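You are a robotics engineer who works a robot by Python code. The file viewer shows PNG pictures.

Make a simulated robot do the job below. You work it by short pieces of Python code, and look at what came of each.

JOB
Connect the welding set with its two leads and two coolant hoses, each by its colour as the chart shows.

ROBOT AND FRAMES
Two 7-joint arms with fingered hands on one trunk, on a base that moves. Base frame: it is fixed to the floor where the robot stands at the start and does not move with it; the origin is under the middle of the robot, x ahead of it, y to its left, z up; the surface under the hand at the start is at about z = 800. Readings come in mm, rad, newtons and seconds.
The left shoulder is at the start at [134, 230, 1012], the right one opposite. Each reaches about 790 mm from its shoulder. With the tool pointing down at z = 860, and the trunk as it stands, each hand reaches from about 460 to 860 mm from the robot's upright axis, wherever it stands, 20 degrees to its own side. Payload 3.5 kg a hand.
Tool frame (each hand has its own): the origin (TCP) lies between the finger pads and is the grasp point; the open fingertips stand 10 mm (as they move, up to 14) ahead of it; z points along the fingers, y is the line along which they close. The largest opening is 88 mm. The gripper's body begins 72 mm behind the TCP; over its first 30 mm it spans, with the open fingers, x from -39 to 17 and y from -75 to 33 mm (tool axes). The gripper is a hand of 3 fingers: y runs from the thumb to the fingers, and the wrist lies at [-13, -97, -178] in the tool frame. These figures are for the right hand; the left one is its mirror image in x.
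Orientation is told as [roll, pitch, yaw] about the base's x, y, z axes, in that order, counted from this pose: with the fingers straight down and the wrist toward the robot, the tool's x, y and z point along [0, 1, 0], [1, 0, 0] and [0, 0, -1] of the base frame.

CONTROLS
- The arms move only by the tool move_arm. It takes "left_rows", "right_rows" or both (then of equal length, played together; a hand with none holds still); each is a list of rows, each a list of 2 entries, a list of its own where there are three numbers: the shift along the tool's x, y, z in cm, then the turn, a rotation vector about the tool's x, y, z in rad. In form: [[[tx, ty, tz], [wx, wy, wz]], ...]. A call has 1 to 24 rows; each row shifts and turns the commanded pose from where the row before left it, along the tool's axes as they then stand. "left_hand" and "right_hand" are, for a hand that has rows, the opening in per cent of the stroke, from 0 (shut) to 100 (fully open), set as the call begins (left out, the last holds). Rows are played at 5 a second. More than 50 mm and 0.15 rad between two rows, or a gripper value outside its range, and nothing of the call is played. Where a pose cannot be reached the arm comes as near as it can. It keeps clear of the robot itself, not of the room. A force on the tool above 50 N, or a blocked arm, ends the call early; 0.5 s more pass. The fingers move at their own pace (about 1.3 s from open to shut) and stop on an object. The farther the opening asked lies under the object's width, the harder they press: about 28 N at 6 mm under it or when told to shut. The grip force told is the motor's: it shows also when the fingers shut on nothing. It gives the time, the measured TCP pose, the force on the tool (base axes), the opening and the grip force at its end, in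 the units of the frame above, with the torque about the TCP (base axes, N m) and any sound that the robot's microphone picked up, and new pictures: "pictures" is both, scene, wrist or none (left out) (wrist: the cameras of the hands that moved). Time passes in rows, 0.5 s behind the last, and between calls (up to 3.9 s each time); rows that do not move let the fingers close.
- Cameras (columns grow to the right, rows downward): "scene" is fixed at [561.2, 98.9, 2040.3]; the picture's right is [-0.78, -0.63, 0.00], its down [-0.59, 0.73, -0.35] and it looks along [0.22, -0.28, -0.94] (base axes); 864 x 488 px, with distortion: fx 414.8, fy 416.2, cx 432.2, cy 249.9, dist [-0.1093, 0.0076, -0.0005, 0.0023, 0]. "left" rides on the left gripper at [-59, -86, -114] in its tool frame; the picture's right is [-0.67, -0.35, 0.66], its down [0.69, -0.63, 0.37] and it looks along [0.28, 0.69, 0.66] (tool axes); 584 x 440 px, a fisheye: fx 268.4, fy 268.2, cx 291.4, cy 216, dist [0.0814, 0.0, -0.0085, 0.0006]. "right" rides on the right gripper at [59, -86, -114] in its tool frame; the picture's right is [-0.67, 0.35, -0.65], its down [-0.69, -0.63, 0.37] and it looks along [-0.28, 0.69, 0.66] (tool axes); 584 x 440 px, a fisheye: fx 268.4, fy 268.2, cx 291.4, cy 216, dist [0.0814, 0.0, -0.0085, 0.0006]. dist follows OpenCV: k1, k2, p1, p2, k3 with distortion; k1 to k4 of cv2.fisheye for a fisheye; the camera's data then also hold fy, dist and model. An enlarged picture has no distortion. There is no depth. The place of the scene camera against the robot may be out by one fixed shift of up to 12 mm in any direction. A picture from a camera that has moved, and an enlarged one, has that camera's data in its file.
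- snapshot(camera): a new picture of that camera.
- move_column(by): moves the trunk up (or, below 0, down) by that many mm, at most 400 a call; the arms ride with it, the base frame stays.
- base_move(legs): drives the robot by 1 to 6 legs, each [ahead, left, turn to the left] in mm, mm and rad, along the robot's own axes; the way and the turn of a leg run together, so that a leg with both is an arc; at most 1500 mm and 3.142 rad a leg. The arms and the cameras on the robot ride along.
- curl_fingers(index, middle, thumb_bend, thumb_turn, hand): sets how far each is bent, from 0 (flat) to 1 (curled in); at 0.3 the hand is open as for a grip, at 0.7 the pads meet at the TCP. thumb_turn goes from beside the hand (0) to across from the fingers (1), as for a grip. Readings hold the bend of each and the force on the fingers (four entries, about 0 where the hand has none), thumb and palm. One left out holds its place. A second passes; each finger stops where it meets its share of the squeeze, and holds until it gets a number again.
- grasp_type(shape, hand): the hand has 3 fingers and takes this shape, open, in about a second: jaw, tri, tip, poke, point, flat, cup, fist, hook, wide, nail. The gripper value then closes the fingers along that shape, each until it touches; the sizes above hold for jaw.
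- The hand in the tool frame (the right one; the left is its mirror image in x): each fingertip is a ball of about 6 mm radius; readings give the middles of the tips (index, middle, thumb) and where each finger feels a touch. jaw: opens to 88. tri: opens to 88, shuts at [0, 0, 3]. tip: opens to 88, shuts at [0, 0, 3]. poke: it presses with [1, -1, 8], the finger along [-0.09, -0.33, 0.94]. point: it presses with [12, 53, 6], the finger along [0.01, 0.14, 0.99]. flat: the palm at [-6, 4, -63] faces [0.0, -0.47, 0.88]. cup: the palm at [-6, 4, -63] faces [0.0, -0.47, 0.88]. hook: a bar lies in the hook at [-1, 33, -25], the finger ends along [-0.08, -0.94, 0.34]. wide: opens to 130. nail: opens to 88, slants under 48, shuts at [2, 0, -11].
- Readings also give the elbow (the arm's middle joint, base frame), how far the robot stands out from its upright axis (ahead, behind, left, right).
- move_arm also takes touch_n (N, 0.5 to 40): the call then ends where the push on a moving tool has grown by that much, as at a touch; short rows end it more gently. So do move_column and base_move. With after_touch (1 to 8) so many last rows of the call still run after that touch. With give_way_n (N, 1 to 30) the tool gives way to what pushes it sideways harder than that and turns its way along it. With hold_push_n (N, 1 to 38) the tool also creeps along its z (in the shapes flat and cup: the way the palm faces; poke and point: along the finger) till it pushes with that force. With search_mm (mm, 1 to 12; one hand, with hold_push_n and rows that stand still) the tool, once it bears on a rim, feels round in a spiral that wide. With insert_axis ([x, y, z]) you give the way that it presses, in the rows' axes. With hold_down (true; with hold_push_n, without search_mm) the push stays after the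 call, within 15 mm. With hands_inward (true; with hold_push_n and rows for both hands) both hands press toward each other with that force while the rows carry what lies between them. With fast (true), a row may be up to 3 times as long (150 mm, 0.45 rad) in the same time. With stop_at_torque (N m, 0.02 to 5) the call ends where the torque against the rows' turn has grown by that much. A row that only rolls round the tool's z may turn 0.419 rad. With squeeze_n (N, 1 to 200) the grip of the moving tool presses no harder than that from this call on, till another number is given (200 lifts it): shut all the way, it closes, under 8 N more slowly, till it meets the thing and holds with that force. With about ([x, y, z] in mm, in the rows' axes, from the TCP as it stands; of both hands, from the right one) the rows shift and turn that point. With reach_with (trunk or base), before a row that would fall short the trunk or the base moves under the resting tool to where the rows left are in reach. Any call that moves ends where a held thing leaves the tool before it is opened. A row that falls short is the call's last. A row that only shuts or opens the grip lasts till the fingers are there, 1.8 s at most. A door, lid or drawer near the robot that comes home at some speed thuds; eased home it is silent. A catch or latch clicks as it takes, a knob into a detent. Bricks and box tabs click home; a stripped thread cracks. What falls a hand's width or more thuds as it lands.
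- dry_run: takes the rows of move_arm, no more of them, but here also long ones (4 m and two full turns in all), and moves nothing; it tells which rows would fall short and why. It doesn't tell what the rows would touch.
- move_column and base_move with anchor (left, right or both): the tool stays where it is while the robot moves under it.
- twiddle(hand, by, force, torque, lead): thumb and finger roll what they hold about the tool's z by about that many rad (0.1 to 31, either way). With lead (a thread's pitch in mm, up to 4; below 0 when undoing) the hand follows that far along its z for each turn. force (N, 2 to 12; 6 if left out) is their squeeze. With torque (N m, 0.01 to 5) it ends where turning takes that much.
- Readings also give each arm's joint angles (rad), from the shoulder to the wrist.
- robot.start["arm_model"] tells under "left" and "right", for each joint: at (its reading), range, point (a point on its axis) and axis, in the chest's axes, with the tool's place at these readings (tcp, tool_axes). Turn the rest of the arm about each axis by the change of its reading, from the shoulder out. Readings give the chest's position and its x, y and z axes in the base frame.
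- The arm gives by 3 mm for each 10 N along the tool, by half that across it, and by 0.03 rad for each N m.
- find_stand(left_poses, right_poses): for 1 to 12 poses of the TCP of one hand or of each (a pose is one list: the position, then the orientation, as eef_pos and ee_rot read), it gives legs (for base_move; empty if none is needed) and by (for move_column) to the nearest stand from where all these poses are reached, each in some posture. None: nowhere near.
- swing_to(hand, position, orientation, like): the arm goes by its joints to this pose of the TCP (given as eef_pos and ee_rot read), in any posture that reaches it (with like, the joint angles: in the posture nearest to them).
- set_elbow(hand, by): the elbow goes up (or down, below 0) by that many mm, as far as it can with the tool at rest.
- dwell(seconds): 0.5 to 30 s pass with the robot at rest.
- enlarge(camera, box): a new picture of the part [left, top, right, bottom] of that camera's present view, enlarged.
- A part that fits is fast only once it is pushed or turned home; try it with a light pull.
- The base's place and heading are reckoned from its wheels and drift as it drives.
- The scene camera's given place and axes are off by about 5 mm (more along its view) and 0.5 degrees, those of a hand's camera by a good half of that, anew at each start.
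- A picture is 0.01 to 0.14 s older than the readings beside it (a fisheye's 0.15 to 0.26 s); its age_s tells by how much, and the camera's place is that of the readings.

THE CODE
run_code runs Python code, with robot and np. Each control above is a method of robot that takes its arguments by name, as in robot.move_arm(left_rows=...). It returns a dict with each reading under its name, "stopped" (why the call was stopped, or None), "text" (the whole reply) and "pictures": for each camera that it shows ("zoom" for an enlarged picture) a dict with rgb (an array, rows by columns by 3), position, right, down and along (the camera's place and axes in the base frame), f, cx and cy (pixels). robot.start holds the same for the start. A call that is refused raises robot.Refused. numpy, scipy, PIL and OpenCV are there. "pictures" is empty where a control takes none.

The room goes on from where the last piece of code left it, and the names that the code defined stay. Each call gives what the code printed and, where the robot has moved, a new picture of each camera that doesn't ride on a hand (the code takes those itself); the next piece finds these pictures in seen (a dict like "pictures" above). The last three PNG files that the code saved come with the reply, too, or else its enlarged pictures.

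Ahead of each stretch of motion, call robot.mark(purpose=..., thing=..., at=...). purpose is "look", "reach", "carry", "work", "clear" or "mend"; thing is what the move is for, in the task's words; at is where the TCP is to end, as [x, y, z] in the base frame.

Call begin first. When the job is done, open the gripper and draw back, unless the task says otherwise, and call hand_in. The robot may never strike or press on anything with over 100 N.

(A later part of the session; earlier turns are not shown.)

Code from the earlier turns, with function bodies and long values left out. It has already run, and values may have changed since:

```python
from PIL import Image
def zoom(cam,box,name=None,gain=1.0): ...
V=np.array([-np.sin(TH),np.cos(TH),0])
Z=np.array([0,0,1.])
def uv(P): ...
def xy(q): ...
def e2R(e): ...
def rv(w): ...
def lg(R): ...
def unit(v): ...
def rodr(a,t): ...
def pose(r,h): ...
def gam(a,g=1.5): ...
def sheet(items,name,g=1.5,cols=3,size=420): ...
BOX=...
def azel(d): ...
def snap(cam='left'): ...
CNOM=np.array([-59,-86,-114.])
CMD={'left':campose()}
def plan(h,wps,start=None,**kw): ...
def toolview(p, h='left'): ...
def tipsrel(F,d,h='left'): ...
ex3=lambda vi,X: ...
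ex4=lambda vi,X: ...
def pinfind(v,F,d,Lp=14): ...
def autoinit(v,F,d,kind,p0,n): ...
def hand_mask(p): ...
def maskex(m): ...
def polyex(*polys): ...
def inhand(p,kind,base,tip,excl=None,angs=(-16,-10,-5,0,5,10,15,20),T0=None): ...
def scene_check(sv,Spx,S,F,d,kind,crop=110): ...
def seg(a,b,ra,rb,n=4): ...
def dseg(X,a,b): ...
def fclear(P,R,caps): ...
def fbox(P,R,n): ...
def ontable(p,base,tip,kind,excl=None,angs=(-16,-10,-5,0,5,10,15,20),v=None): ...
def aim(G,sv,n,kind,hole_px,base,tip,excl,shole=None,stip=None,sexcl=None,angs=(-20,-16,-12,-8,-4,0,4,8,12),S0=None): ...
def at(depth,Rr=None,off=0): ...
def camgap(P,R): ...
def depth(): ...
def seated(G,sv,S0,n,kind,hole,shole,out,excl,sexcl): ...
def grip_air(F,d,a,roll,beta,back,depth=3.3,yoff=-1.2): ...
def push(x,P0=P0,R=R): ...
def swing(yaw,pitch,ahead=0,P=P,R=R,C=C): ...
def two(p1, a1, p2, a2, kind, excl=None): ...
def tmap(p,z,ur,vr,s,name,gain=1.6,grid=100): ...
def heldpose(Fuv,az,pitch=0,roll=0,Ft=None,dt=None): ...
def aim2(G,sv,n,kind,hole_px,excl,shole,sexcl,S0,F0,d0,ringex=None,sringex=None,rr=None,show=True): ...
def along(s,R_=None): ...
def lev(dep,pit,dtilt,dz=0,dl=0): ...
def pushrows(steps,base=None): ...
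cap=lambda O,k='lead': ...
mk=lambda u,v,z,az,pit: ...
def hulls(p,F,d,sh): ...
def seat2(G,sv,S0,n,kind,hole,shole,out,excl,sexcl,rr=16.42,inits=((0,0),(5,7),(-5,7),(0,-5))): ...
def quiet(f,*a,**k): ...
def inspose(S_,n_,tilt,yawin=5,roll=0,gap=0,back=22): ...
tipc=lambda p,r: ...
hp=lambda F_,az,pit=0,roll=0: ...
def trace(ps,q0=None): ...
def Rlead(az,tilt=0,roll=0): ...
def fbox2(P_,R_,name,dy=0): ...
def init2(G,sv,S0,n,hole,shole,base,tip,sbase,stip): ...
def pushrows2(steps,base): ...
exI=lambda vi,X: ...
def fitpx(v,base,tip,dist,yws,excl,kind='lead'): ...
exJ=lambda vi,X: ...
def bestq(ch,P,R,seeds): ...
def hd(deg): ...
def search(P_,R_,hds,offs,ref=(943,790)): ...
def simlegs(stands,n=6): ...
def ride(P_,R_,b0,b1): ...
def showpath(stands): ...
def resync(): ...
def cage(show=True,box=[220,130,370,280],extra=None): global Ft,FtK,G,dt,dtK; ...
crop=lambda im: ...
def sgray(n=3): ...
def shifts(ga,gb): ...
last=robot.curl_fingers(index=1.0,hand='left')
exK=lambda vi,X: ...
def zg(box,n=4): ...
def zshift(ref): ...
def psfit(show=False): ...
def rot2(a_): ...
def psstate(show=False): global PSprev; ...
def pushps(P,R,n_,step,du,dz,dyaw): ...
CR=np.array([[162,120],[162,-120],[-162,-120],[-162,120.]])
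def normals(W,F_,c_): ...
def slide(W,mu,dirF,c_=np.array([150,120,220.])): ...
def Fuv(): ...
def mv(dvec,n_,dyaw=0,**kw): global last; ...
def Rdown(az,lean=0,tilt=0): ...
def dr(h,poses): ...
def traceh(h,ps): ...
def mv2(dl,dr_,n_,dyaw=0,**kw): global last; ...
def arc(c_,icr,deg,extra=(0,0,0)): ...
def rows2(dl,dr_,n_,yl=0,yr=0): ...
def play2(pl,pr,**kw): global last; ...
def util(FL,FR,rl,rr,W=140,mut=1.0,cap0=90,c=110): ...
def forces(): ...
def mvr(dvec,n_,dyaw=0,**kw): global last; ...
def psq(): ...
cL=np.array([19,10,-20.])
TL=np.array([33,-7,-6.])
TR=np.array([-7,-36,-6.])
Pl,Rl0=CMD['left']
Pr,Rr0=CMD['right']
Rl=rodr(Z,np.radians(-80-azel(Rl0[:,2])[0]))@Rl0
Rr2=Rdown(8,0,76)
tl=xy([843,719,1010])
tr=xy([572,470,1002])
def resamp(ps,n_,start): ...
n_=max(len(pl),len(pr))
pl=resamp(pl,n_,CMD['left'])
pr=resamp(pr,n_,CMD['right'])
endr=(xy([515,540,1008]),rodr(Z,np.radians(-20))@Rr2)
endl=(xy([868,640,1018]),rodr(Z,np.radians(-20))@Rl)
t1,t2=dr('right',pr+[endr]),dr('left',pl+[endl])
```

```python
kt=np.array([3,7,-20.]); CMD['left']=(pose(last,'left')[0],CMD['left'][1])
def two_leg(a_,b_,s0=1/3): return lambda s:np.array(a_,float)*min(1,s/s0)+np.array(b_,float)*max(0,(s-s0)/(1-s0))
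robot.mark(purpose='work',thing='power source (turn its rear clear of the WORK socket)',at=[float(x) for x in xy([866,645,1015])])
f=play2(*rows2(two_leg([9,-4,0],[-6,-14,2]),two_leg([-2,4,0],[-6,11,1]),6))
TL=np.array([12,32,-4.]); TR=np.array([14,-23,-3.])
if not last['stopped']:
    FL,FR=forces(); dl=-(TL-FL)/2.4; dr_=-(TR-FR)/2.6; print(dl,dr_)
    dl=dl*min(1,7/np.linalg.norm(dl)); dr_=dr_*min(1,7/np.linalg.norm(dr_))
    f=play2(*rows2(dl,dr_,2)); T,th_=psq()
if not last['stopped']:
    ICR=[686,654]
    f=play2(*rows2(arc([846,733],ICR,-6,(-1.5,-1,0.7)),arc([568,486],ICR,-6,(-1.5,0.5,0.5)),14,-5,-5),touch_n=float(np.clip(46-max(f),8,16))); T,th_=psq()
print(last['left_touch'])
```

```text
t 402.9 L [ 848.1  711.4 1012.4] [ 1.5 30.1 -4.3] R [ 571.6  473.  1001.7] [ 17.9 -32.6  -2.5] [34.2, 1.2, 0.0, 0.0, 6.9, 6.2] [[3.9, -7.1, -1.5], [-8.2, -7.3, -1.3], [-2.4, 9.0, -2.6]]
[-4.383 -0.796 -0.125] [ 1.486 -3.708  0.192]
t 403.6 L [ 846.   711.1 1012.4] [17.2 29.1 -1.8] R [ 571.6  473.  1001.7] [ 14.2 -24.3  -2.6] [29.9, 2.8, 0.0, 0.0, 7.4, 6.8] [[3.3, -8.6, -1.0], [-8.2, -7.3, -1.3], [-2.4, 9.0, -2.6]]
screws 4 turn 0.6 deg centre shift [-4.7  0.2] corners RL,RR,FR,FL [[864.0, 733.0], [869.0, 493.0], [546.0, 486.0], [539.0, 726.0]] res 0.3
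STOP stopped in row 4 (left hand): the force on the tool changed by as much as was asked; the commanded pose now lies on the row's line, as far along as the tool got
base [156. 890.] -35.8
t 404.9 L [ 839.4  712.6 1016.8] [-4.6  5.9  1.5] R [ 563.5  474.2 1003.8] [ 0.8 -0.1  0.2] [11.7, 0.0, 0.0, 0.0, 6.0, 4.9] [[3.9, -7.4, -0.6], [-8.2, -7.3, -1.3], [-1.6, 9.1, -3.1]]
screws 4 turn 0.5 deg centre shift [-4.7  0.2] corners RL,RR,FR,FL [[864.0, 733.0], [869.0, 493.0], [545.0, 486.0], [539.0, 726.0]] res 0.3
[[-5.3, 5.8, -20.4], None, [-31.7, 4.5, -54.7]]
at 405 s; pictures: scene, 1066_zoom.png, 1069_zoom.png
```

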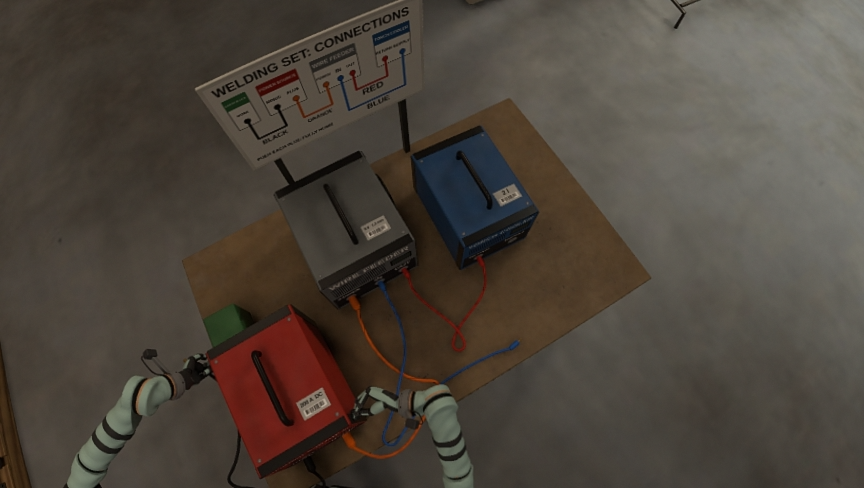

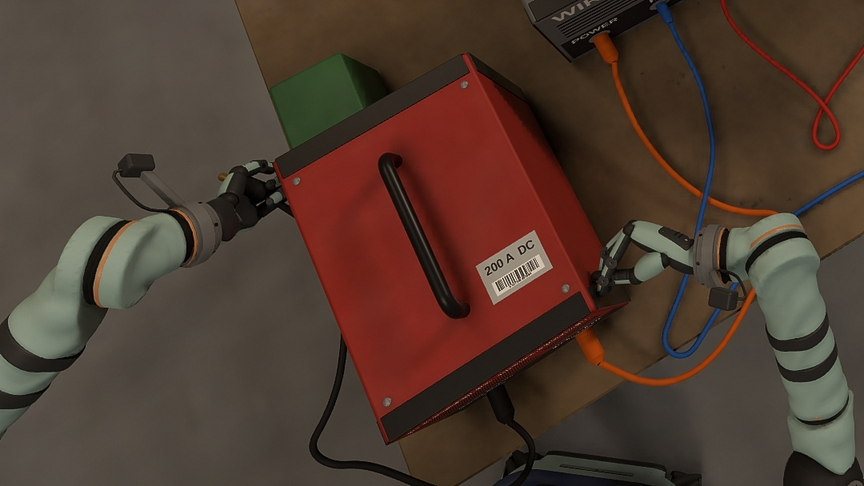

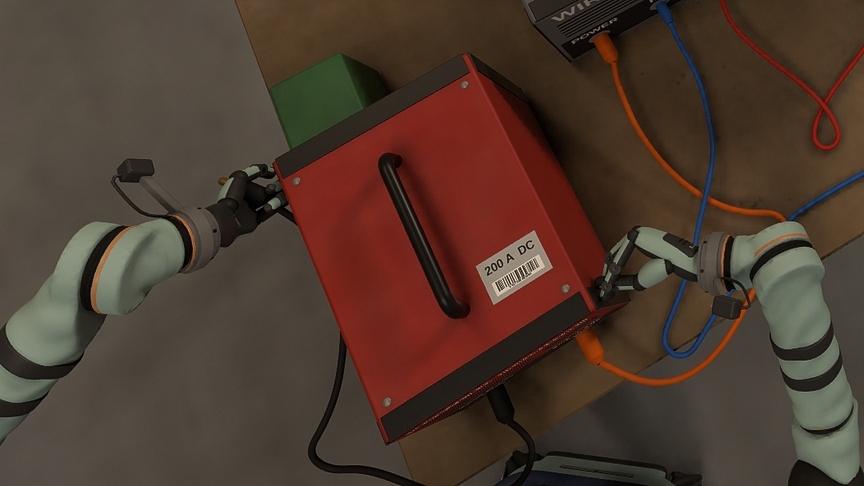

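```python
f=play2(*rows2(two_leg([0,0,0],[-7.5,-10,1.5]),two_leg([7,-1,0],[-5.5,9.5,1]),6))
ICR=np.array([686,654.]); cl=np.array([838,733.]); cr=np.array([568,486.])
def swing(deg,n_,el,er,icr=None):
    global cl,cr
    icr=ICR if icr is None else np.array(icr,float)
    f=play2(*rows2(arc(cl,icr,deg,el),arc(cr,icr,deg,er),n_,deg*0.85,deg*0.85))
    cl=rot2(np.radians(deg))@(cl-icr)+icr; cr=rot2(np.radians(deg))@(cr-icr)+icr
    return f
if not last['stopped'] and max(f)<39:
    f=swing(-2.5,7,(0,0,0.3),(0,0,0.2)); T,th_=psq()
print(last['left_touch'])
```

```text
t 406.7 L [ 840.9  711.3 1015.6] [ 6.4 26.2 -1.4] R [ 571.   474.3 1004.3] [ 11.8 -22.4   2.2] [31.0, 0.3, 0.0, 0.1, 6.5, 5.8] [[3.7, -8.5, -0.7], [-8.2, -7.3, -1.3], [-1.6, 9.1, -3.1]]
t 408.6 L [ 839.9  708.4 1014.2] [-2.9 43.7 -4.2] R [ 566.9  473.4 1005. ] [ 21.4 -36.1  -0.7] [41.0, 11.8, 0.1, 0.0, 5.0, 6.6] [[4.1, -6.8, -0.6], [-8.2, -7.3, -1.3], [-0.6, 9.9, -3.9]]
screws 4 turn 0.2 deg centre shift [-4.8  0.1] corners RL,RR,FR,FL [[865.0, 732.0], [869.0, 492.0], [545.0, 487.0], [540.0, 727.0]] res 0.2
[[-5.1, 5.9, -23.1], [10.8, 0.6, -27.3], [-32.5, 4.2, -55.3]]
at 409 s; pictures: scene, 1073_zoom.png
```

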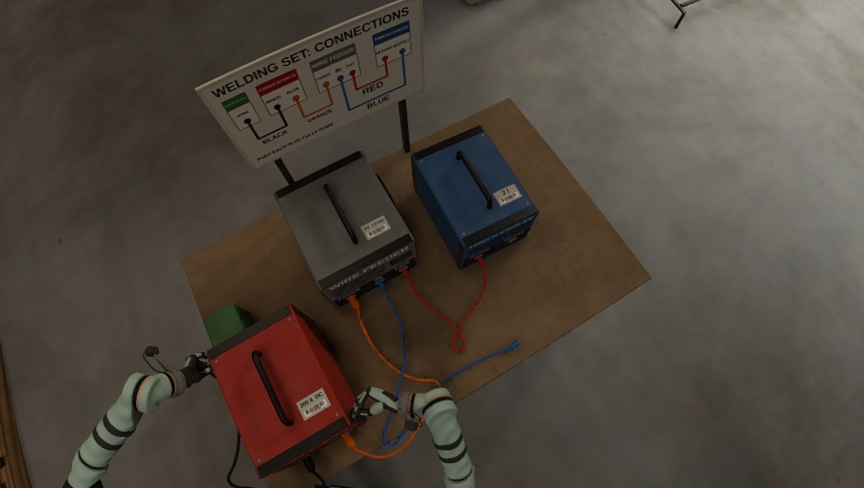

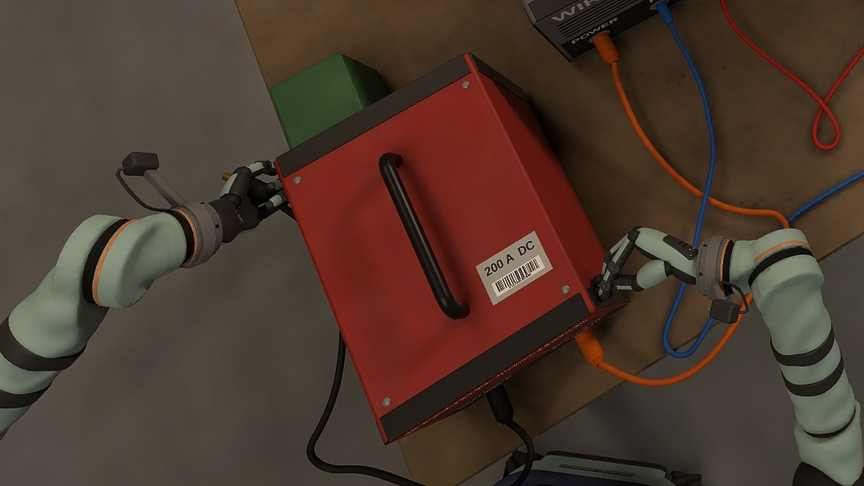

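```python
from scipy.optimize import linprog
def lam(loads,W,mu,cone=None,fixed=()):
    # largest factor on loads that four corner contacts can hold (box axes)
    an=np.linspace(0,2*np.pi,16,endpoint=False) if cone is None else np.radians(cone)+np.arange(4)*np.pi/2
    A_=[]
    for cx,cy in CR:
        for a_ in an:
            f_=np.array([mu*np.cos(a_),mu*np.sin(a_),1]); A_.append(np.r_[f_,np.cross([cx,cy,0],f_)/100])
    wr=lambda L_:sum((np.r_[F_,np.cross(r_,F_)/100] for F_,r_ in L_),np.zeros(6))
    A_=np.c_[np.array(A_).T,wr(loads)]; b_=np.array([0,0,W,0,0,0.])-wr(fixed)
    s=linprog(np.r_[np.zeros(A_.shape[1]-1),-1],A_eq=A_,b_eq=b_,bounds=(0,None),method='highs'); return s.x[-1] if s.status==0 else 0
def bx(F_,th): return np.r_[rot2(-np.radians(th))@np.array(F_[:2]),F_[2]]
DATA=[('s',[(bx([-0.8,-41.5,12.3],0),[150,120,232])]),('s',[(bx([13.3,-39.8,12.8],-4),[148,120,230])]),('s',[(bx([6.4,-42.9,10.9],-4.6),[150,120,230])]),
 ('n',[(bx([22,40,7],-5),[142,-120,208])]),('n',[(bx([3,-35,10],0),[140,120,135])]),
 ('s',[(bx([2.9,-43.7,4.2],0),[137,120,210]),(bx([-21.4,36.1,0.7],0),[-137,-120,205])]),
 ('s',[(bx([-29.8,4.3,2.9],-4),[162,105,205]),(bx([5.8,31.4,5.9],-4),[140,-120,208])]),('s',[(bx([-28.5,1,5],-4),[162,105,205]),(bx([5,34.3,5.3],-4),[140,-120,208])]),
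 ('n',[(bx([-1.5,-30.1,4.3],0),[147,120,210]),(bx([-17.9,32.6,2.5],0),[-134,-120,205])])]
out=[]
for cone in (None,0,21,45,66):
    for W in (100,115,130,150,180,220,280):
        for X_ in (56,62,68,74,80,88,96):
            ls=[lam(L_,W,X_/W,cone) for _,L_ in DATA]; e=sum((l_-1.02)**2 if k=='s' else min(0,l_-1)**2 for (k,_),l_ in zip(DATA,ls)); out.append((e,cone,W,X_,np.round(ls,2)))
out.sort(key=lambda t:t[0])
for o_ in out[:12]: print(round(o_[0],4),o_[1:])
```

```text
0.0033 (21, 150, 88, array([1.06, 1.03, 1.01, 1.02, 1.31, 0.99, 1.03, 1.04, 1.18]))
0.0042 (0, 115, 96, array([1.02, 1.04, 1.01, 1.11, 1.39, 0.99, 1.06, 1.06, 1.24]))
0.0044 (66, 150, 88, array([1.05, 0.98, 1.  , 1.04, 1.37, 1.02, 1.04, 1.06, 1.29]))
0.0045 (None, 150, 80, array([1.04, 1.01, 0.99, 1.04, 1.37, 1.04, 1.05, 1.06, 1.27]))
0.0054 (None, 180, 74, array([1.07, 1.  , 0.99, 1.01, 1.33, 0.98, 1.02, 1.04, 1.2 ]))
0.0075 (21, 115, 96, array([0.98, 0.99, 0.97, 1.  , 1.33, 1.05, 1.05, 1.05, 1.23]))
0.008 (21, 130, 88, array([1.  , 0.98, 0.96, 0.98, 1.28, 0.98, 1.01, 1.01, 1.16]))
0.0094 (66, 130, 96, array([1.03, 0.99, 1.  , 1.08, 1.38, 1.09, 1.05, 1.07, 1.36]))
0.0101 (21, 130, 96, array([1.04, 1.04, 1.02, 1.04, 1.37, 1.06, 1.08, 1.08, 1.25]))
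0.0101 (0, 130, 88, array([1.03, 1.03, 1.01, 1.08, 1.39, 0.92, 1.03, 1.03, 1.16]))
0.0101 (None, 130, 80, array([0.98, 0.96, 0.95, 1.  , 1.31, 1.02, 1.02, 1.03, 1.25]))
0.0127 (66, 180, 80, array([1.06, 0.96, 0.98, 0.97, 1.35, 0.95, 1.02, 1.04, 1.21]))
at 409 s; pictures: none, as the robot has not moved
```

```python
MODS=[(150,88/150,21),(150,80/150,None),(115,96/115,0),(180,74/180,None)]
def need(FL,FR,ul=150,ur=-137,zl=225,zr=205):
    L_=[(np.array(FL,float),[ul,120,zl])]+([(np.array(FR,float),[ur,-120,zr])] if np.any(FR) else [])
    ls=np.array([lam(L_,*m) for m in MODS]); return ls
for FL in ([0,-40,4],[0,-40,16],[0,-40,26],[12,-40,16],[22,-40,14],[-12,-40,20]):
    row=[]
    for FR in ([0,0,0],[0,15,0],[-9,15,0],[0,15,10],[0,30,0],[0,30,20],[-15,30,12],[-20,40,18]):
        ls=need(FL,FR); row.append('%4.1f/%4.1f'%(ls.mean()*np.linalg.norm(FL),ls.mean()*np.linalg.norm(FR)))
    print(FL,row)
print('right hand further back')
for ur in (-137,-60):
    print(ur,[round(need([0,-40,18],FR,ur=ur).mean()*np.linalg.norm([0,-40,18]),1) for FR in ([-15,30,12],[-20,30,0],[0,30,20])])
```

```text
[0, -40, 4] ['49.2/ 0.0', '54.6/20.4', '50.0/21.8', '53.3/23.9', '55.4/41.4', '49.0/43.9', '42.9/38.1', '35.9/43.1']
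[0, -40, 16] ['44.3/ 0.0', '48.5/16.9', '45.4/18.4', '47.7/20.0', '51.0/35.5', '46.4/38.8', '41.4/34.2', '36.1/40.3']
[0, -40, 26] ['43.1/ 0.0', '46.9/14.8', '44.5/16.3', '46.4/17.5', '50.2/31.6', '46.7/35.3', '42.0/31.4', '37.7/38.1']
[12, -40, 16] ['43.3/ 0.0', '47.3/15.9', '44.6/17.5', '46.7/18.8', '48.3/32.4', '43.0/34.7', '40.7/32.5', '36.5/39.3']
[22, -40, 14] ['45.4/ 0.0', '48.2/15.2', '46.6/17.1', '46.8/17.7', '46.2/29.1', '41.3/31.2', '41.9/31.3', '37.3/37.7']
[-12, -40, 20] ['47.7/ 0.0', '52.4/17.0', '48.5/18.3', '51.3/20.0', '55.9/36.2', '50.7/39.5', '44.2/34.0', '38.3/39.9']
right hand further back
-137 [np.float64(41.4), np.float64(41.4), np.float64(46.3)]
-60 [np.float64(46.9), np.float64(47.7), np.float64(53.0)]
at 409 s; pictures: none, as the robot has not moved
```

```python
TL=np.array([11,35,-15.]); TR=np.array([19,-32,-14.])
def chunk(deg,n_,th_now,gain=0.8,icr=None):
    FL,FR=forces(); Rz=rodr(Z,np.radians(th_now)); tl_,tr_=Rz@TL,Rz@TR
    # keep the sum of the two pushes, mend their directions and their balance
    s=min(1.06,(np.linalg.norm(FL)+np.linalg.norm(FR))/(np.linalg.norm(tl_)+np.linalg.norm(tr_)))
    el=-(tl_*s-FL)/np.array([3.2,2.5,2.0])*gain+np.array([-0.4,0,0.5]); er=-(tr_*s-FR)/np.array([2.8,2.7,2.3])*gain+np.array([-0.5,0,0.4])
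    return swing(deg,n_,el,er,icr)
ICR=np.array([688,654.])
f=chunk(-1.2,5,0,gain=0.9); T,th_=psq()
if not last['stopped'] and max(f)<44:
    f=chunk(-2.5,6,th_); T,th_=psq()
print(last['left_touch'])
```

```text
t 410.0 L [ 841.6  705.6 1017.5] [  5.   40.5 -11.5] R [ 561.8  478.  1006.3] [ 16.8 -33.  -10.2] [39.4, 12.1, 0.1, 0.0, 5.3, 6.6] [[3.2, -8.1, -1.5], [-8.2, -7.3, -1.3], [-0.6, 9.9, -3.9]]
screws 4 turn -0.7 deg centre shift [-5.1 -0.6] corners RL,RR,FR,FL [[866.0, 728.0], [866.0, 488.0], [542.0, 488.0], [541.0, 728.0]] res 0.1
t 411.6 L [ 842.7  700.7 1019.6] [  8.4  40.9 -10.8] R [ 553.2  482.2 1009.8] [ 14.7 -37.1  -6.9] [41.5, 10.2, 0.0, 0.0, 5.6, 7.4] [[4.1, -9.7, -3.8], [-8.2, -7.3, -1.3], [-1.1, 11.4, -3.8]]
screws 4 turn -2.4 deg centre shift [-6.  -1.5] corners RL,RR,FR,FL [[869.0, 722.0], [862.0, 483.0], [538.0, 492.0], [544.0, 732.0]] res 0.4
[[-6.5, 8.3, -22.1], [9.5, -0.2, -27.1], [-32.2, 6.0, -55.4]]
at 412 s; pictures: scene, 1076_zoom.png, 1078_zoom.png
```

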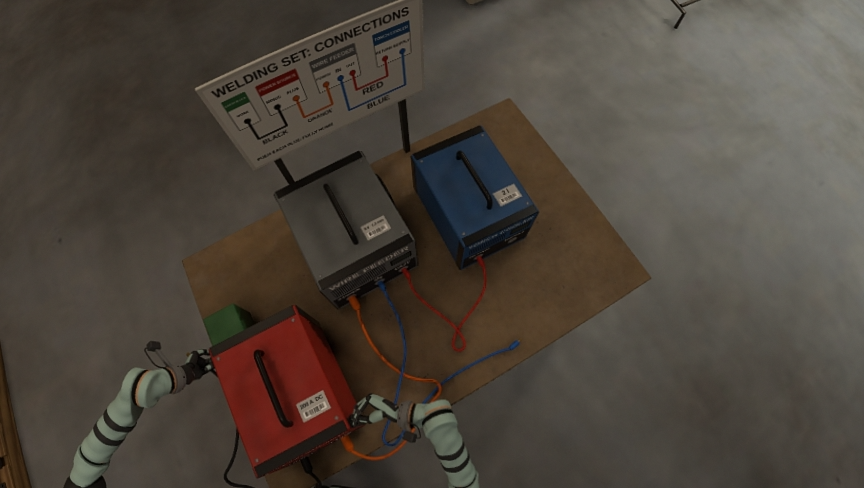

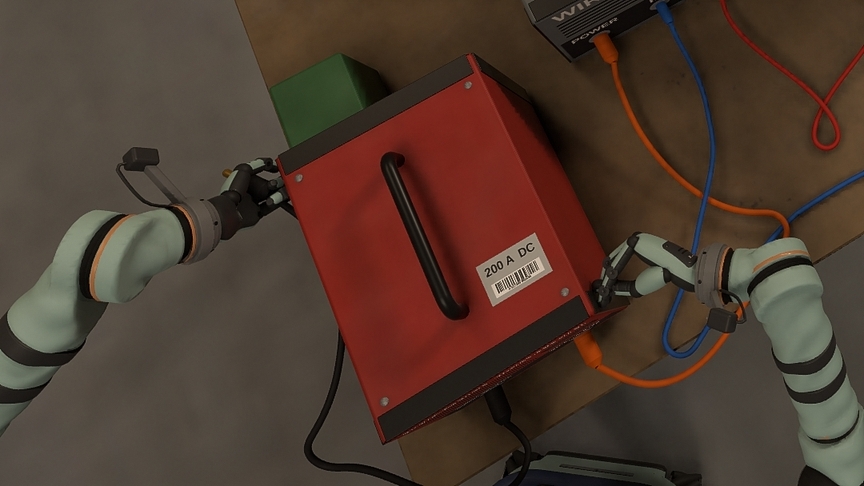

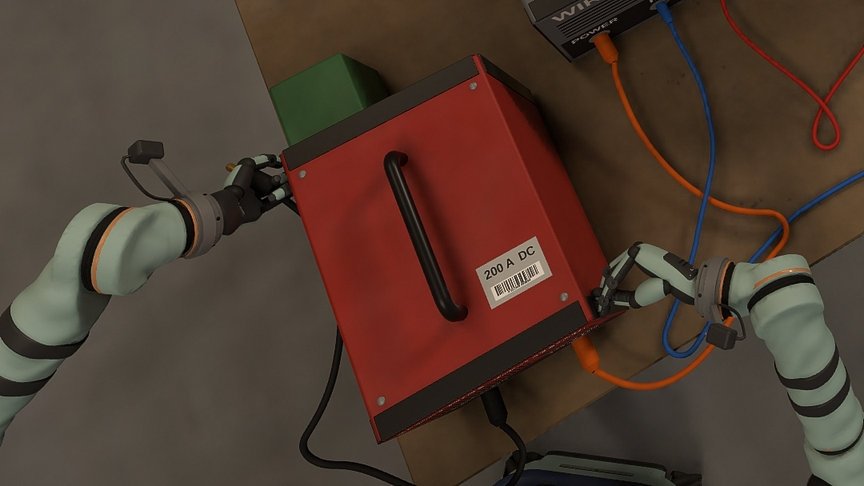

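```python
Pl=pose(last,'left')[0]; Rl=CMD['left'][1]; Pr=pose(last,'right')[0]; Rr0=CMD['right'][1]
Pc=xy([857,702.5,1003]); Rl2=rodr(Z,np.radians(-84-azel(Rl[:,2])[0]))@Rl
pl=plan('left',[(Pl+V*10,Rl),(Pc+V*8,Rl2),(Pc,Rl2)],vmax=14,blend=8); n_=len(pl)
P0=CMD['right'][0]; tr=xy([500,425,1030])
pr=resamp(plan('right',[(Pr+xy([2,-25,0]),Rr0),(tr,rodr(Z,-0.25)@Rr0)],vmax=25,blend=20),n_,CMD['right'])
print(n_,dr('right',pr),azel(Rl[:,2]))
robot.mark(purpose='work',thing='power source (turn its rear clear of the WORK socket)',at=[float(x) for x in xy([872,640,1020])])
play2(pl,pr)
f=mv([-2.0,-14.5,8],4); FL=forces()[0]
TL1=unit(np.array([2,39,-18.]))
def step1(s,n_,th_now,target=None,gain=0.85):
    FL=forces()[0]; m=np.linalg.norm(FL) if target is None else target
    e=-(rodr(Z,np.radians(th_now*0.5))@TL1*m-FL)/np.array([3.0,2.4,2.0])*gain
    c_=uv(pose(last,'left')[0])[:2]+[0,18]-np.array([620,628]); t_=unit(np.r_[c_[1],-c_[0],0])
    return mv(t_*s+e+np.array([0,0,0.12])*n_,n_,-np.degrees(s/250)*0.85)
if not last['stopped']: f=step1(0,3,-2.4,target=min(41,f+10))
T,th_=psq(); print(last['left_touch'])
```

```text
5 every row is in reach (-85.1, -20.6)
t 413.0 L [ 858.5  703.4 1002.4] [-3.   4.9  0. ] R [ 501.2  425.6 1028.1] [-0.2 -0.2 -0.2] [11.1, 0.0, 0.1, 0.0, 5.5, 5.4] [[3.3, -7.6, -0.9], [-8.2, -7.3, -1.3], [-1.0, 11.5, -4.0]]
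t 414.2 tcp [ 859.3  701.6 1006.1] F [ -5.6  32.8 -15.5] 36.7 [35.3, 2.1, 0.0, 0.1, 5.4, 5.7]
t 414.9 tcp [ 859.1  701.4 1006.2] F [ -1.1  36.3 -15.7] 39.5 [36.7, 4.2, 0.1, 0.0, 5.6, 6.3]
screws 4 turn -2.4 deg centre shift [-6.  -1.5] corners RL,RR,FR,FL [[869.0, 723.0], [862.0, 483.0], [538.0, 492.0], [544.0, 732.0]] res 0.2
[[-5.2, 10.8, -21.7], [10.0, 0.3, -27.2], [-31.6, 6.5, -55.2]]
at 415 s; pictures: scene, 1084_zoom.png
```

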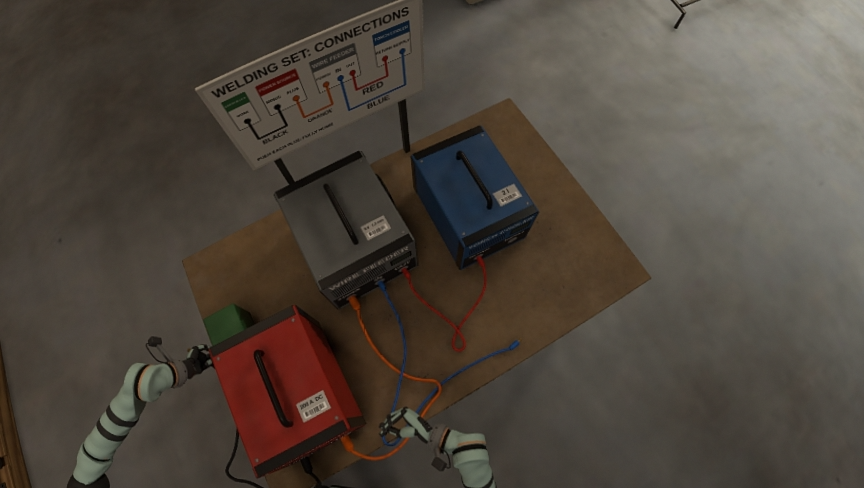

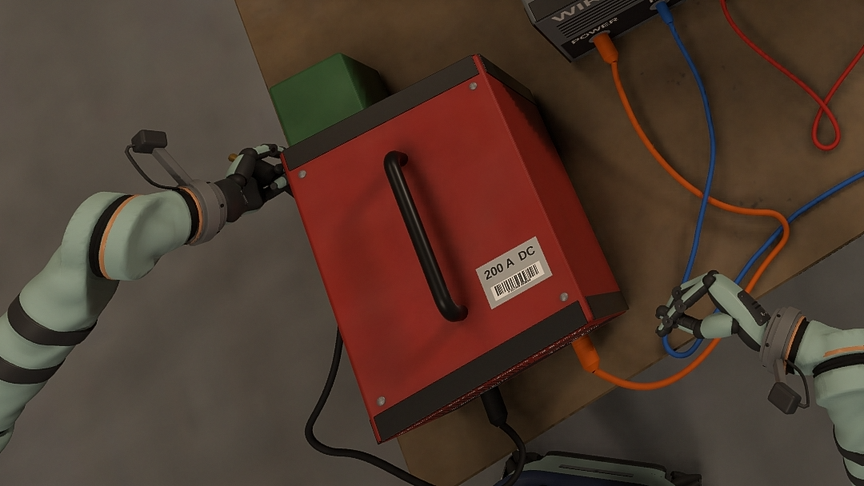

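```python
for i,s in enumerate((3,3,4,5,5)):
    f=step1(s,4 if s<5 else 5,th_)
    if last['stopped']: break
    T,th_=psq()
    if f>46.5: break
print(last['left_touch']); Image.fromarray(gam(zoom('left',[210,200,350,340])['rgb'],1.8)).save('a1.png')
```

```text
t 416.2 tcp [ 859.1  699.  1006.5] F [ -1.1  39.7 -15.5] 42.6 [30.2, 17.6, 0.0, 0.0, 4.9, 5.7]
screws 4 turn -2.7 deg centre shift [-5.9 -2. ] corners RL,RR,FR,FL [[869.0, 721.0], [861.0, 481.0], [537.0, 493.0], [545.0, 732.0]] res 0.2
t 417.3 tcp [ 859.7  696.7 1007.9] F [  3.2  39.4 -14.3] 42.0 [28.2, 18.5, 0.0, 0.1, 4.9, 5.3]
screws 4 turn -3.3 deg centre shift [-5.9 -2.7] corners RL,RR,FR,FL [[870.0, 719.0], [860.0, 479.0], [536.0, 493.0], [546.0, 733.0]] res 0.3
t 418.6 tcp [ 860.6  693.8 1010.3] F [  5.2  38.  -14.6] 41.0 [23.4, 20.7, 0.0, 0.0, 5.1, 5.5]
screws 4 turn -4.2 deg centre shift [-5.8 -4.2] corners RL,RR,FR,FL [[872.0, 714.0], [858.0, 475.0], [534.0, 495.0], [548.0, 734.0]] res 0.3
t 420.2 tcp [ 864.2  689.4 1010.7] F [  2.9  37.3 -17.2] 41.2 [23.4, 19.6, 0.1, 0.0, 4.8, 4.8]
screws 4 turn -5.4 deg centre shift [-5.8 -5.9] corners RL,RR,FR,FL [[875.0, 709.0], [855.0, 470.0], [532.0, 496.0], [551.0, 736.0]] res 0.3
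t 421.5 tcp [ 864.4  686.2 1012. ] F [  2.1  42.2 -16.3] 45.2 [24.6, 23.2, 0.0, 0.1, 5.2, 5.1]
screws 4 turn -6.0 deg centre shift [-5.8 -6.8] corners RL,RR,FR,FL [[876.0, 706.0], [854.0, 467.0], [531.0, 497.0], [552.0, 736.0]] res 0.2
[[-5.4, 13.9, -20.8], [9.7, 0.9, -26.5], [-32.5, 6.7, -54.8]]
at 421 s; pictures: scene, a1.png
```

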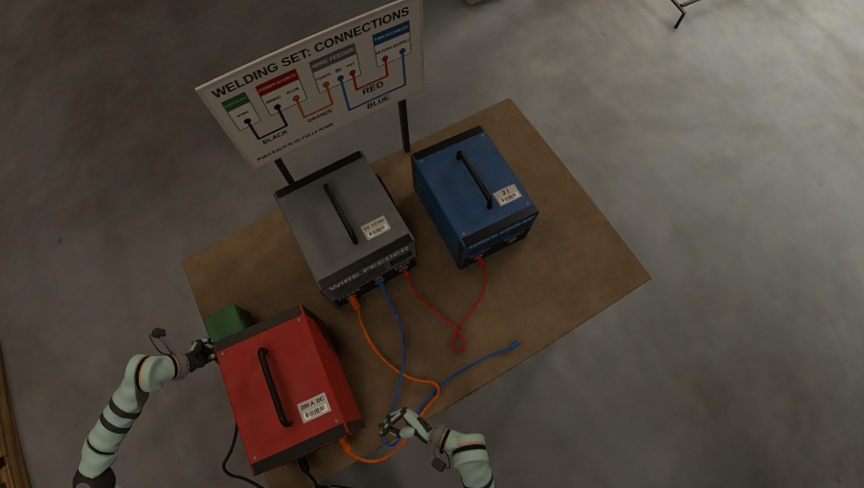

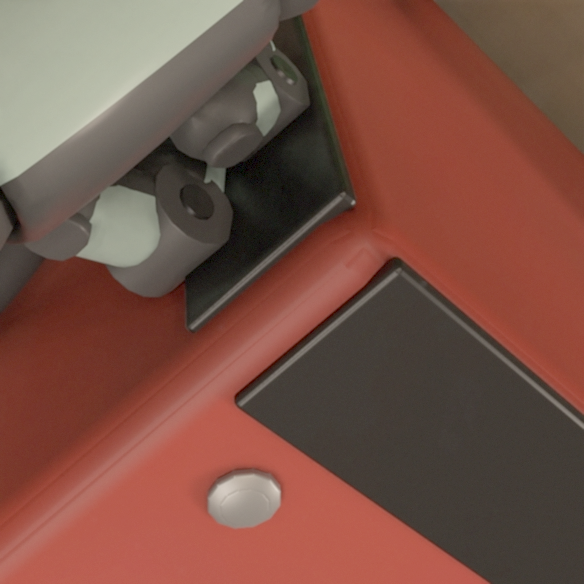

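```python
for i in range(6):
    s=float(np.clip((47.5-f)/2.3+ (2.2 if f<43 else 0.3),1.2,5.5))
    f=step1(s,4 if s<4 else 5,th_)
    if last['stopped']: break
    T,th_=psq()
    if f>47.3: break
print(last['left_touch']); Image.fromarray(gam(snap('left')['rgb'],1.8)).save('a1.png')
```

```text
t 422.3 tcp [ 864.8  684.6 1012.2] F [  3.6  39.2 -18.6] 43.5 [25.7, 20.1, 0.1, 0.0, 5.2, 5.6]
screws 4 turn -6.4 deg centre shift [-5.9 -7.4] corners RL,RR,FR,FL [[876.0, 704.0], [852.0, 466.0], [530.0, 498.0], [553.0, 737.0]] res 0.2
t 423.6 tcp [ 867.2  680.6 1013.9] F [  9.4  31.  -15. ] 35.7 [18.4, 16.3, 0.0, 0.1, 4.9, 4.4]
screws 4 turn -8.1 deg centre shift [-6.4 -9.7] corners RL,RR,FR,FL [[879.0, 697.0], [848.0, 459.0], [526.0, 501.0], [556.0, 739.0]] res 0.3
t 425.7 tcp [ 866.1  673.6 1015. ] F [  2.8  30.9 -16.5] 35.2 [17.1, 19.3, 0.0, 0.0, 5.2, 4.9]
screws 4 turn -8.9 deg centre shift [ -6.9 -10.8] corners RL,RR,FR,FL [[879.0, 693.0], [845.0, 456.0], [524.0, 502.0], [558.0, 740.0]] res 0.3
t 427.2 tcp [ 868.7  672.  1016.1] F [  0.2  39.4 -13.4] 41.6 [15.3, 28.9, 0.1, 0.0, 4.6, 4.3]
screws 4 turn -9.6 deg centre shift [ -6.9 -11.8] corners RL,RR,FR,FL [[880.0, 690.0], [843.0, 453.0], [523.0, 503.0], [559.0, 740.0]] res 0.2
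t 428.5 tcp [ 868.4  667.3 1018.5] F [  4.5  38.  -14.3] 40.9 [14.7, 28.1, 0.0, 0.0, 5.0, 4.6]
screws 4 turn -10.5 deg centre shift [ -7.1 -12.9] corners RL,RR,FR,FL [[882.0, 686.0], [841.0, 450.0], [522.0, 505.0], [561.0, 741.0]] res 0.3
t 429.8 tcp [ 870.3  662.3 1019.4] F [  6.7  38.7 -15.9] 42.4 [12.7, 29.5, 0.0, 0.0, 5.2, 5.3]
screws 4 turn -11.8 deg centre shift [ -7.2 -14.8] corners RL,RR,FR,FL [[883.0, 680.0], [837.0, 445.0], [519.0, 507.0], [564.0, 742.0]] res 0.1
[[-4.9, 14.4, -19.9], [10.8, 1.9, -26.0], [-30.1, 7.6, -53.4]]
at 430 s; pictures: scene, a1.png
```

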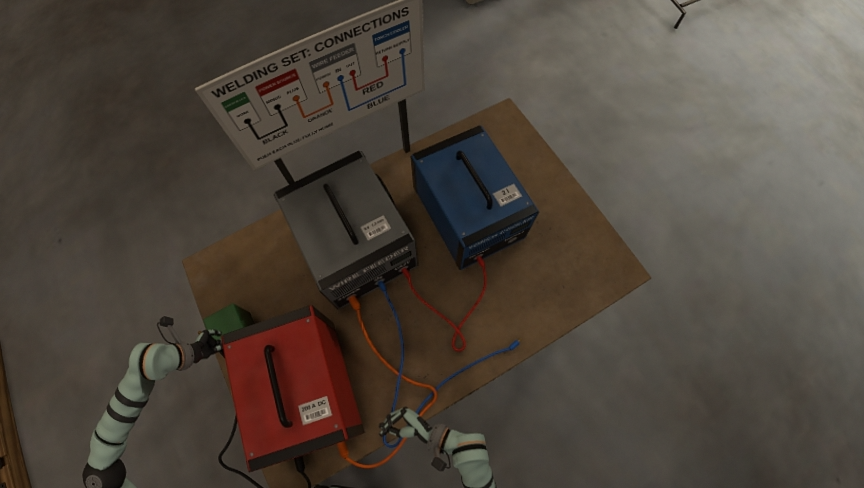

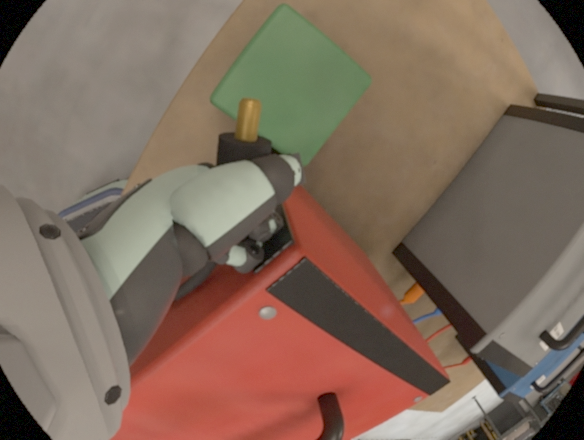

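```python
TL1=unit(np.array([-2,39,-18.]))
for i in range(6):
    s=8.0 if f<44 else 3.0
    s=min(s,max(2,(19.2+th_)*4.4))
    f=step1(s,7 if s>5 else 4,th_)
    if last['stopped']: break
    T,th_=psq()
    if f>47.3 or th_<-18.6: break
print(last['left_touch']); Image.fromarray(gam(snap('left')['rgb'],1.8)).save('a1.png')
```

```text
t 431.5 tcp [ 871.1  655.2 1019.8] F [  3.4  39.  -16.8] 42.6 [12.1, 31.3, 0.0, 0.0, 4.6, 4.1]
screws 4 turn -13.3 deg centre shift [ -7.2 -17.1] corners RL,RR,FR,FL [[885.0, 673.0], [833.0, 439.0], [517.0, 509.0], [568.0, 744.0]] res 0.2
t 433.5 tcp [ 875.2  647.2 1022. ] F [  5.1  38.6 -16.4] 42.3 [11.4, 31.4, 0.0, 0.0, 5.2, 5.1]
screws 4 turn -15.2 deg centre shift [ -7.6 -19.5] corners RL,RR,FR,FL [[888.0, 664.0], [827.0, 432.0], [514.0, 513.0], [573.0, 745.0]] res 0.2
t 435.1 tcp [ 876.9  639.1 1022.6] F [  8.7  35.8 -14.5] 39.6 [10.3, 30.9, 0.0, 0.0, 4.7, 4.0]
screws 4 turn -17.1 deg centre shift [ -8.  -22.1] corners RL,RR,FR,FL [[889.0, 655.0], [822.0, 425.0], [511.0, 516.0], [578.0, 747.0]] res 0.2
t 436.8 tcp [ 877.8  631.1 1025.3] F [  7.6  35.7 -15.8] 39.7 [9.3, 30.2, 0.0, 0.0, 5.3, 4.7]
screws 4 turn -19.1 deg centre shift [ -8.9 -24.8] corners RL,RR,FR,FL [[890.0, 646.0], [815.0, 418.0], [507.0, 520.0], [582.0, 748.0]] res 0.3
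[[-3.1, 14.9, -20.8], [10.4, 1.2, -26.3], [-31.1, 7.8, -54.4]]
at 437 s; pictures: scene, a1.png
```

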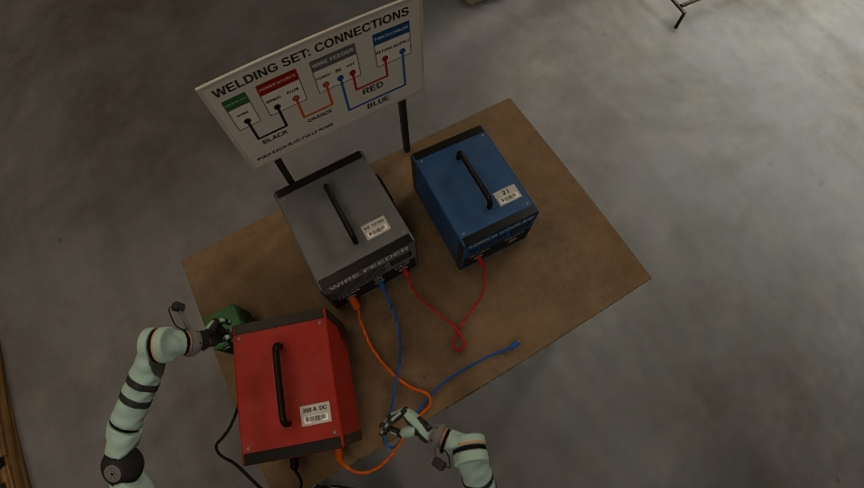

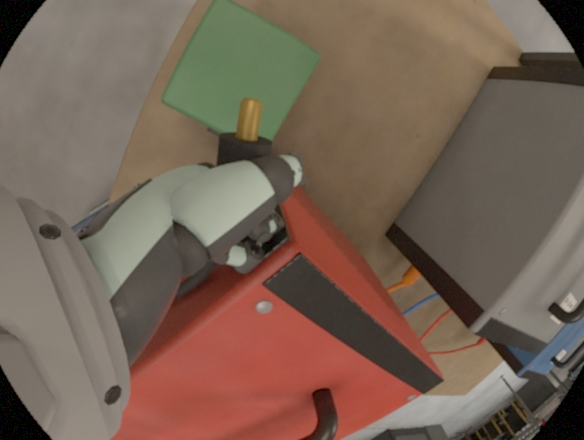

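```python
for i in range(3):
    s=min(8.0 if f<44 else 3.0,max(2,(22.6+th_)*4.4))
    f=step1(s,7 if s>5 else 4,th_)
    if last['stopped']: break
    T,th_=psq()
    if f>47.3 or th_<-21.8: break
G=zoom('left',[180,85,310,215]); v=toolview(G)
exK=lambda vi,X: X[:,1]>345-0.25*np.maximum(0,X[:,0]-250)
o=fitpx(v,(298,245),(315,70),(100,),(0,10,18),exK)
sheet([o[3][0],snap('left')],'a1.png',1.8)
```

```text
t 438.7 tcp [ 881.3  621.  1025.6] F [ 11.6  35.1 -12.6] 39.1 [9.3, 31.5, 0.0, 0.0, 4.9, 3.8]
screws 4 turn -21.0 deg centre shift [ -9.3 -27.2] corners RL,RR,FR,FL [[892.0, 637.0], [809.0, 412.0], [505.0, 524.0], [587.0, 750.0]] res 0.3
t 440.6 tcp [ 882.4  614.2 1029.7] F [  6.8  33.2 -15. ] 37.1 [7.9, 30.9, 0.0, 0.0, 5.4, 4.7]
screws 4 turn -22.5 deg centre shift [ -9.5 -29.3] corners RL,RR,FR,FL [[893.0, 630.0], [804.0, 407.0], [503.0, 527.0], [591.0, 750.0]] res 0.2
100 0 [-37.   14.8 -66.6] [-0.785  0.509 -0.353] 0.135 164
100 10 [-36.7  15.7 -66.3] [-0.853  0.177 -0.49 ] 0.037 257
100 18 [-36.7  15.7 -66.3] [-0.853  0.178 -0.49 ] 0.039 257
at 441 s; pictures: scene, a1.png
```

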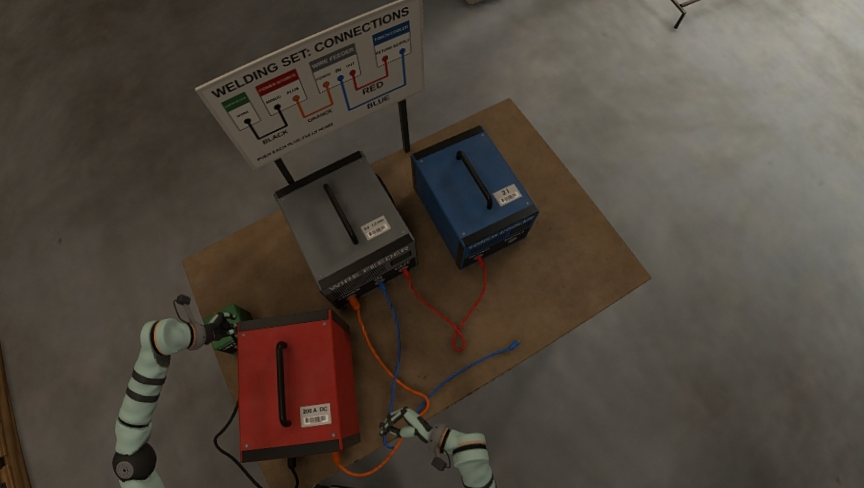

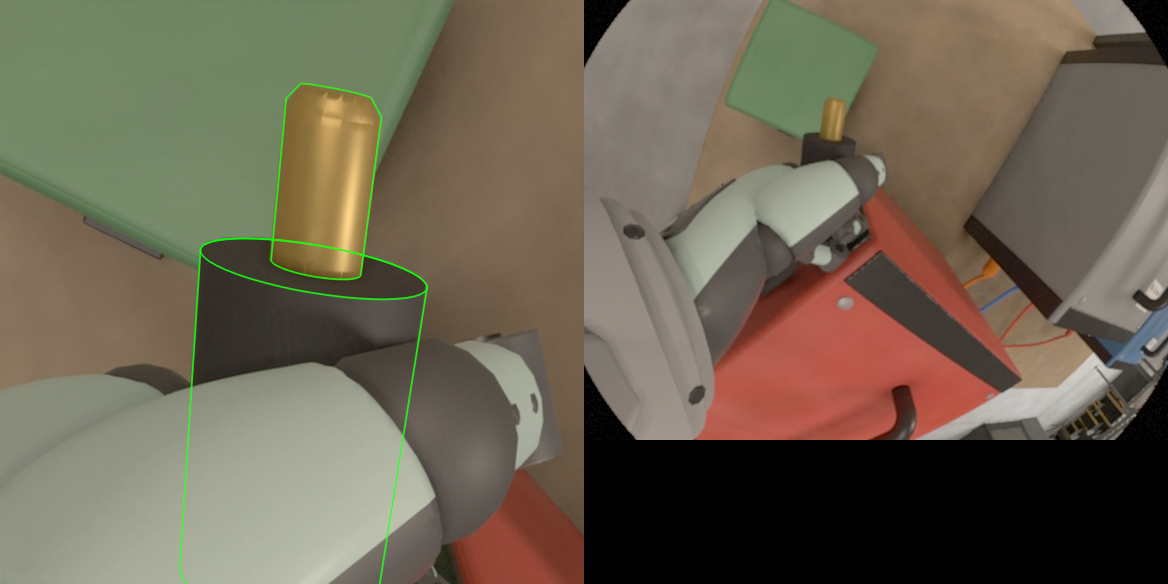

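```python
FtK,dtK=o[0],o[1]; Ft,dt=FtK.copy(),dtK.copy(); Tps,aps=psstate()
FIST=[((-5,27,-27),8),((10,27,-30),8),((-4,6,-27),8),((10,4,-32),8),((-31,31,-30),7),((-33,8,-45),9),((-25,-12,-62),11),((-5,-30,-75),14),((0,28,-62),18),((5,-10,-80),22),((12,-55,-100),30),((13,-75,-137),36),((13,-97,-178),48),((-61,-91,-119),14),((-65,-101,-129),14),((-35,-72,-108),7)]
BOX['green']=((905,1002),(665,760),(800,916))
PSc=Tps([708,609.]); 
def clear2(P,R,model=FIST,skip=()):
    out={}
    for i,(c,r) in enumerate(model):
        w=uv(P+R@np.array(c,float)); ds={}
        for nm in ('green','table','feeder'):
            b=np.array(BOX[nm],float); ds[nm]=np.linalg.norm(np.maximum(0,np.maximum(b[:,0]-w,w-b[:,1])))-r
        q_=np.r_[rot2(-aps-np.radians(0.7))@(w[:2]-PSc),w[2]-921.5]; ds['ps']=np.linalg.norm(np.maximum(0,np.abs(q_)-[163,121,121.5]))-r
        for nm,d_ in ds.items():
            if nm not in out or d_<out[nm][0]: out[nm]=(round(float(d_),1),i)
    return {k:v for k,v in out.items() if k!='feeder' and k not in skip}
SWu=np.array([905.5,712,850]); ch=(np.array(last['chest position']),np.array(last['chest axes']).T); q0=np.array(last['left_joint angles'])
for roll in (-20,-30,-40,-50,-60,-70):
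    P_,R_=hp(SWu,2,0,roll); P2,R2=hp(SWu-[45,-3,0],2,0,roll)
    b=bestq(ch,P_,R_,[q0]); b2=bestq(ch,P2,R2,[q0])
    print(roll,'home',clear2(P_,R_),'out45',clear2(P2,R2),'cam',uv(P_+R_@CNOM).round(0),'ik',None if b is None else round(b[0],2),None if b2 is None else round(b2[0],2),'g',(R_.T@-Z).round(2))
print('now',azel(CMD['left'][1]@dtK),uv(pose(last,'left')[0]+CMD['left'][1]@FtK))
```

```text
screws 4 turn -22.5 deg centre shift [ -9.5 -29.2] corners RL,RR,FR,FL [[893.0, 630.0], [804.0, 407.0], [503.0, 527.0], [591.0, 750.0]] res 0.1
-20 home {'green': (4.7, 6), 'table': (9.6, 4), 'ps': (-30.2, 12)} out45 {'green': (32.3, 13), 'table': (9.6, 4), 'ps': (-44.1, 12)} cam [933. 622. 915.] ik None 0.51 g [-0.42  0.34  0.85]
-30 home {'green': (4.8, 6), 'table': (8.7, 4), 'ps': (-5.0, 12)} out45 {'green': (24.9, 13), 'table': (8.7, 4), 'ps': (-18.9, 12)} cam [933. 635. 930.] ik 0.23 0.73 g [-0.35  0.49  0.8 ]
-40 home {'green': (4.9, 6), 'table': (8.8, 4), 'ps': (20.8, 10)} out45 {'green': (24.5, 13), 'table': (8.8, 4), 'ps': (2.2, 14)} cam [932. 650. 942.] ik 0.63 0.87 g [-0.28  0.63  0.72]
-50 home {'green': (4.9, 5), 'table': (10.0, 4), 'ps': (34.2, 10)} out45 {'green': (31.1, 13), 'table': (10.0, 4), 'ps': (20.2, 13)} cam [931. 667. 952.] ik 0.82 1.06 g [-0.2   0.75  0.63]
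-60 home {'green': (4.9, 5), 'table': (12.1, 4), 'ps': (37.8, 2)} out45 {'green': (37.6, 13), 'table': (12.1, 4), 'ps': (23.9, 2)} cam [931. 685. 958.] ik 0.96 1.19 g [-0.12  0.85  0.51]
-70 home {'green': (4.9, 5), 'table': (15.2, 4), 'ps': (36.8, 2)} out45 {'green': (40.7, 13), 'table': (15.2, 4), 'ps': (22.8, 2)} cam [930. 704. 962.] ik 1.06 1.14 g [-0.03  0.92  0.38]
now (18.1, 4.0) [ 933.081  671.655 1041.057]
at 441 s; pictures: 1129_zoom.png
```

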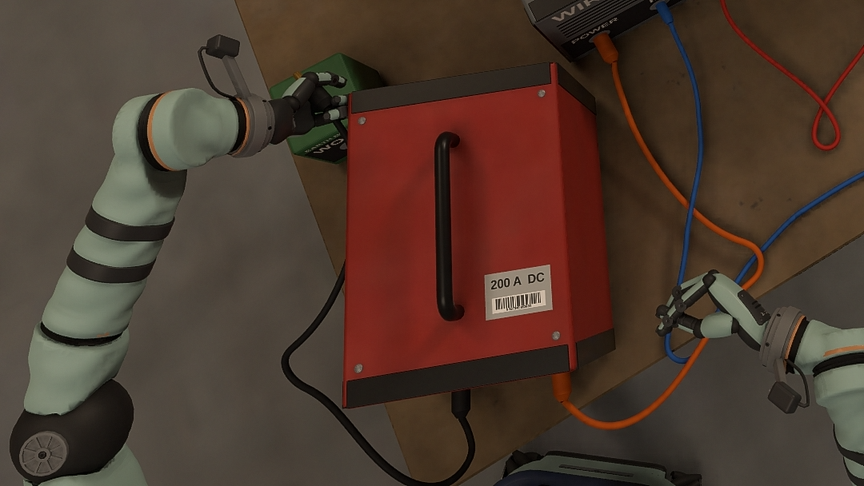

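```python
Pl=pose(last,'left')[0]; Rl=CMD['left'][1]; CMD['right']=pose(last,'right')
wp=[(Pl+xy([6,22,-4]),Rl),hp([850,765,1015],10,3,-70),hp([818,752,925],4,2,-70),hp([842,718,856],2,0,-70)]
pl=plan('left',wp,vmax=26,wmax=0.1,blend=40)
x,y,th=last['robot x, y, heading']; Rz=rodr(Z,th); st=robot.start
Ph=np.array([x,y,0])+Rz@np.array(st['right_eef_pos']); Rh=Rz@e2R(st['right_ee_rot']); print(uv(Ph))
pr=plan('right',[(xy([420,405,1070]),rv(lg(Rh@CMD['right'][1].T)*0.35)@CMD['right'][1]),(Ph,Rh)],vmax=34,wmax=0.125,blend=40)
n_=max(len(pl),len(pr)); pl=resamp(pl,n_,CMD['left']); pr=resamp(pr,n_,CMD['right'])
t1,t2=dr('left',pl),dr('right',pr); print(n_,t1,t2)
for p,r in pl: print(uv(p+r@FtK).round(0),clear2(p,r))
```

```text
[ 248.522  428.826 1120.8  ]
15 every row is in reach every row is in reach
[ 923.  665. 1044.] {'green': (95.7, 8), 'table': (209.4, 1), 'ps': (-8.0, 2)}
[ 933.  685. 1039.] {'green': (89.0, 4), 'table': (204.5, 0), 'ps': (12.5, 2)}
[ 928.  702. 1034.] {'green': (83.8, 4), 'table': (199.7, 0), 'ps': (27.5, 2)}
[ 911.  717. 1030.] {'green': (79.4, 4), 'table': (195.2, 4), 'ps': (35.1, 2)}
[ 893.  731. 1026.] {'green': (78.2, 4), 'table': (190.5, 4), 'ps': (42.6, 2)}
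[ 875.  745. 1021.] {'green': (81.2, 4), 'table': (185.9, 4), 'ps': (50.1, 2)}
[ 858.  758. 1016.] {'green': (87.2, 4), 'table': (180.5, 4), 'ps': (57.0, 2)}
[ 845.  763. 1001.] {'green': (86.7, 4), 'table': (165.4, 4), 'ps': (57.4, 2)}
[837. 760. 978.] {'green': (83.3, 4), 'table': (142.0, 4), 'ps': (52.2, 2)}
[828. 756. 954.] {'green': (86.7, 4), 'table': (118.4, 4), 'ps': (46.8, 2)}
[821. 752. 930.] {'green': (88.9, 5), 'table': (95.0, 4), 'ps': (41.2, 2)}
[824. 743. 907.] {'green': (85.7, 5), 'table': (72.1, 4), 'ps': (34.7, 2)}
[832. 732. 885.] {'green': (78.0, 5), 'table': (49.5, 4), 'ps': (27.6, 2)}
[839. 722. 864.] {'green': (62.3, 13), 'table': (28.9, 4), 'ps': (21.2, 2)}
[842. 718. 856.] {'green': (53.9, 13), 'table': (21.2, 4), 'ps': (18.7, 2)}
at 441 s; pictures: scene
```

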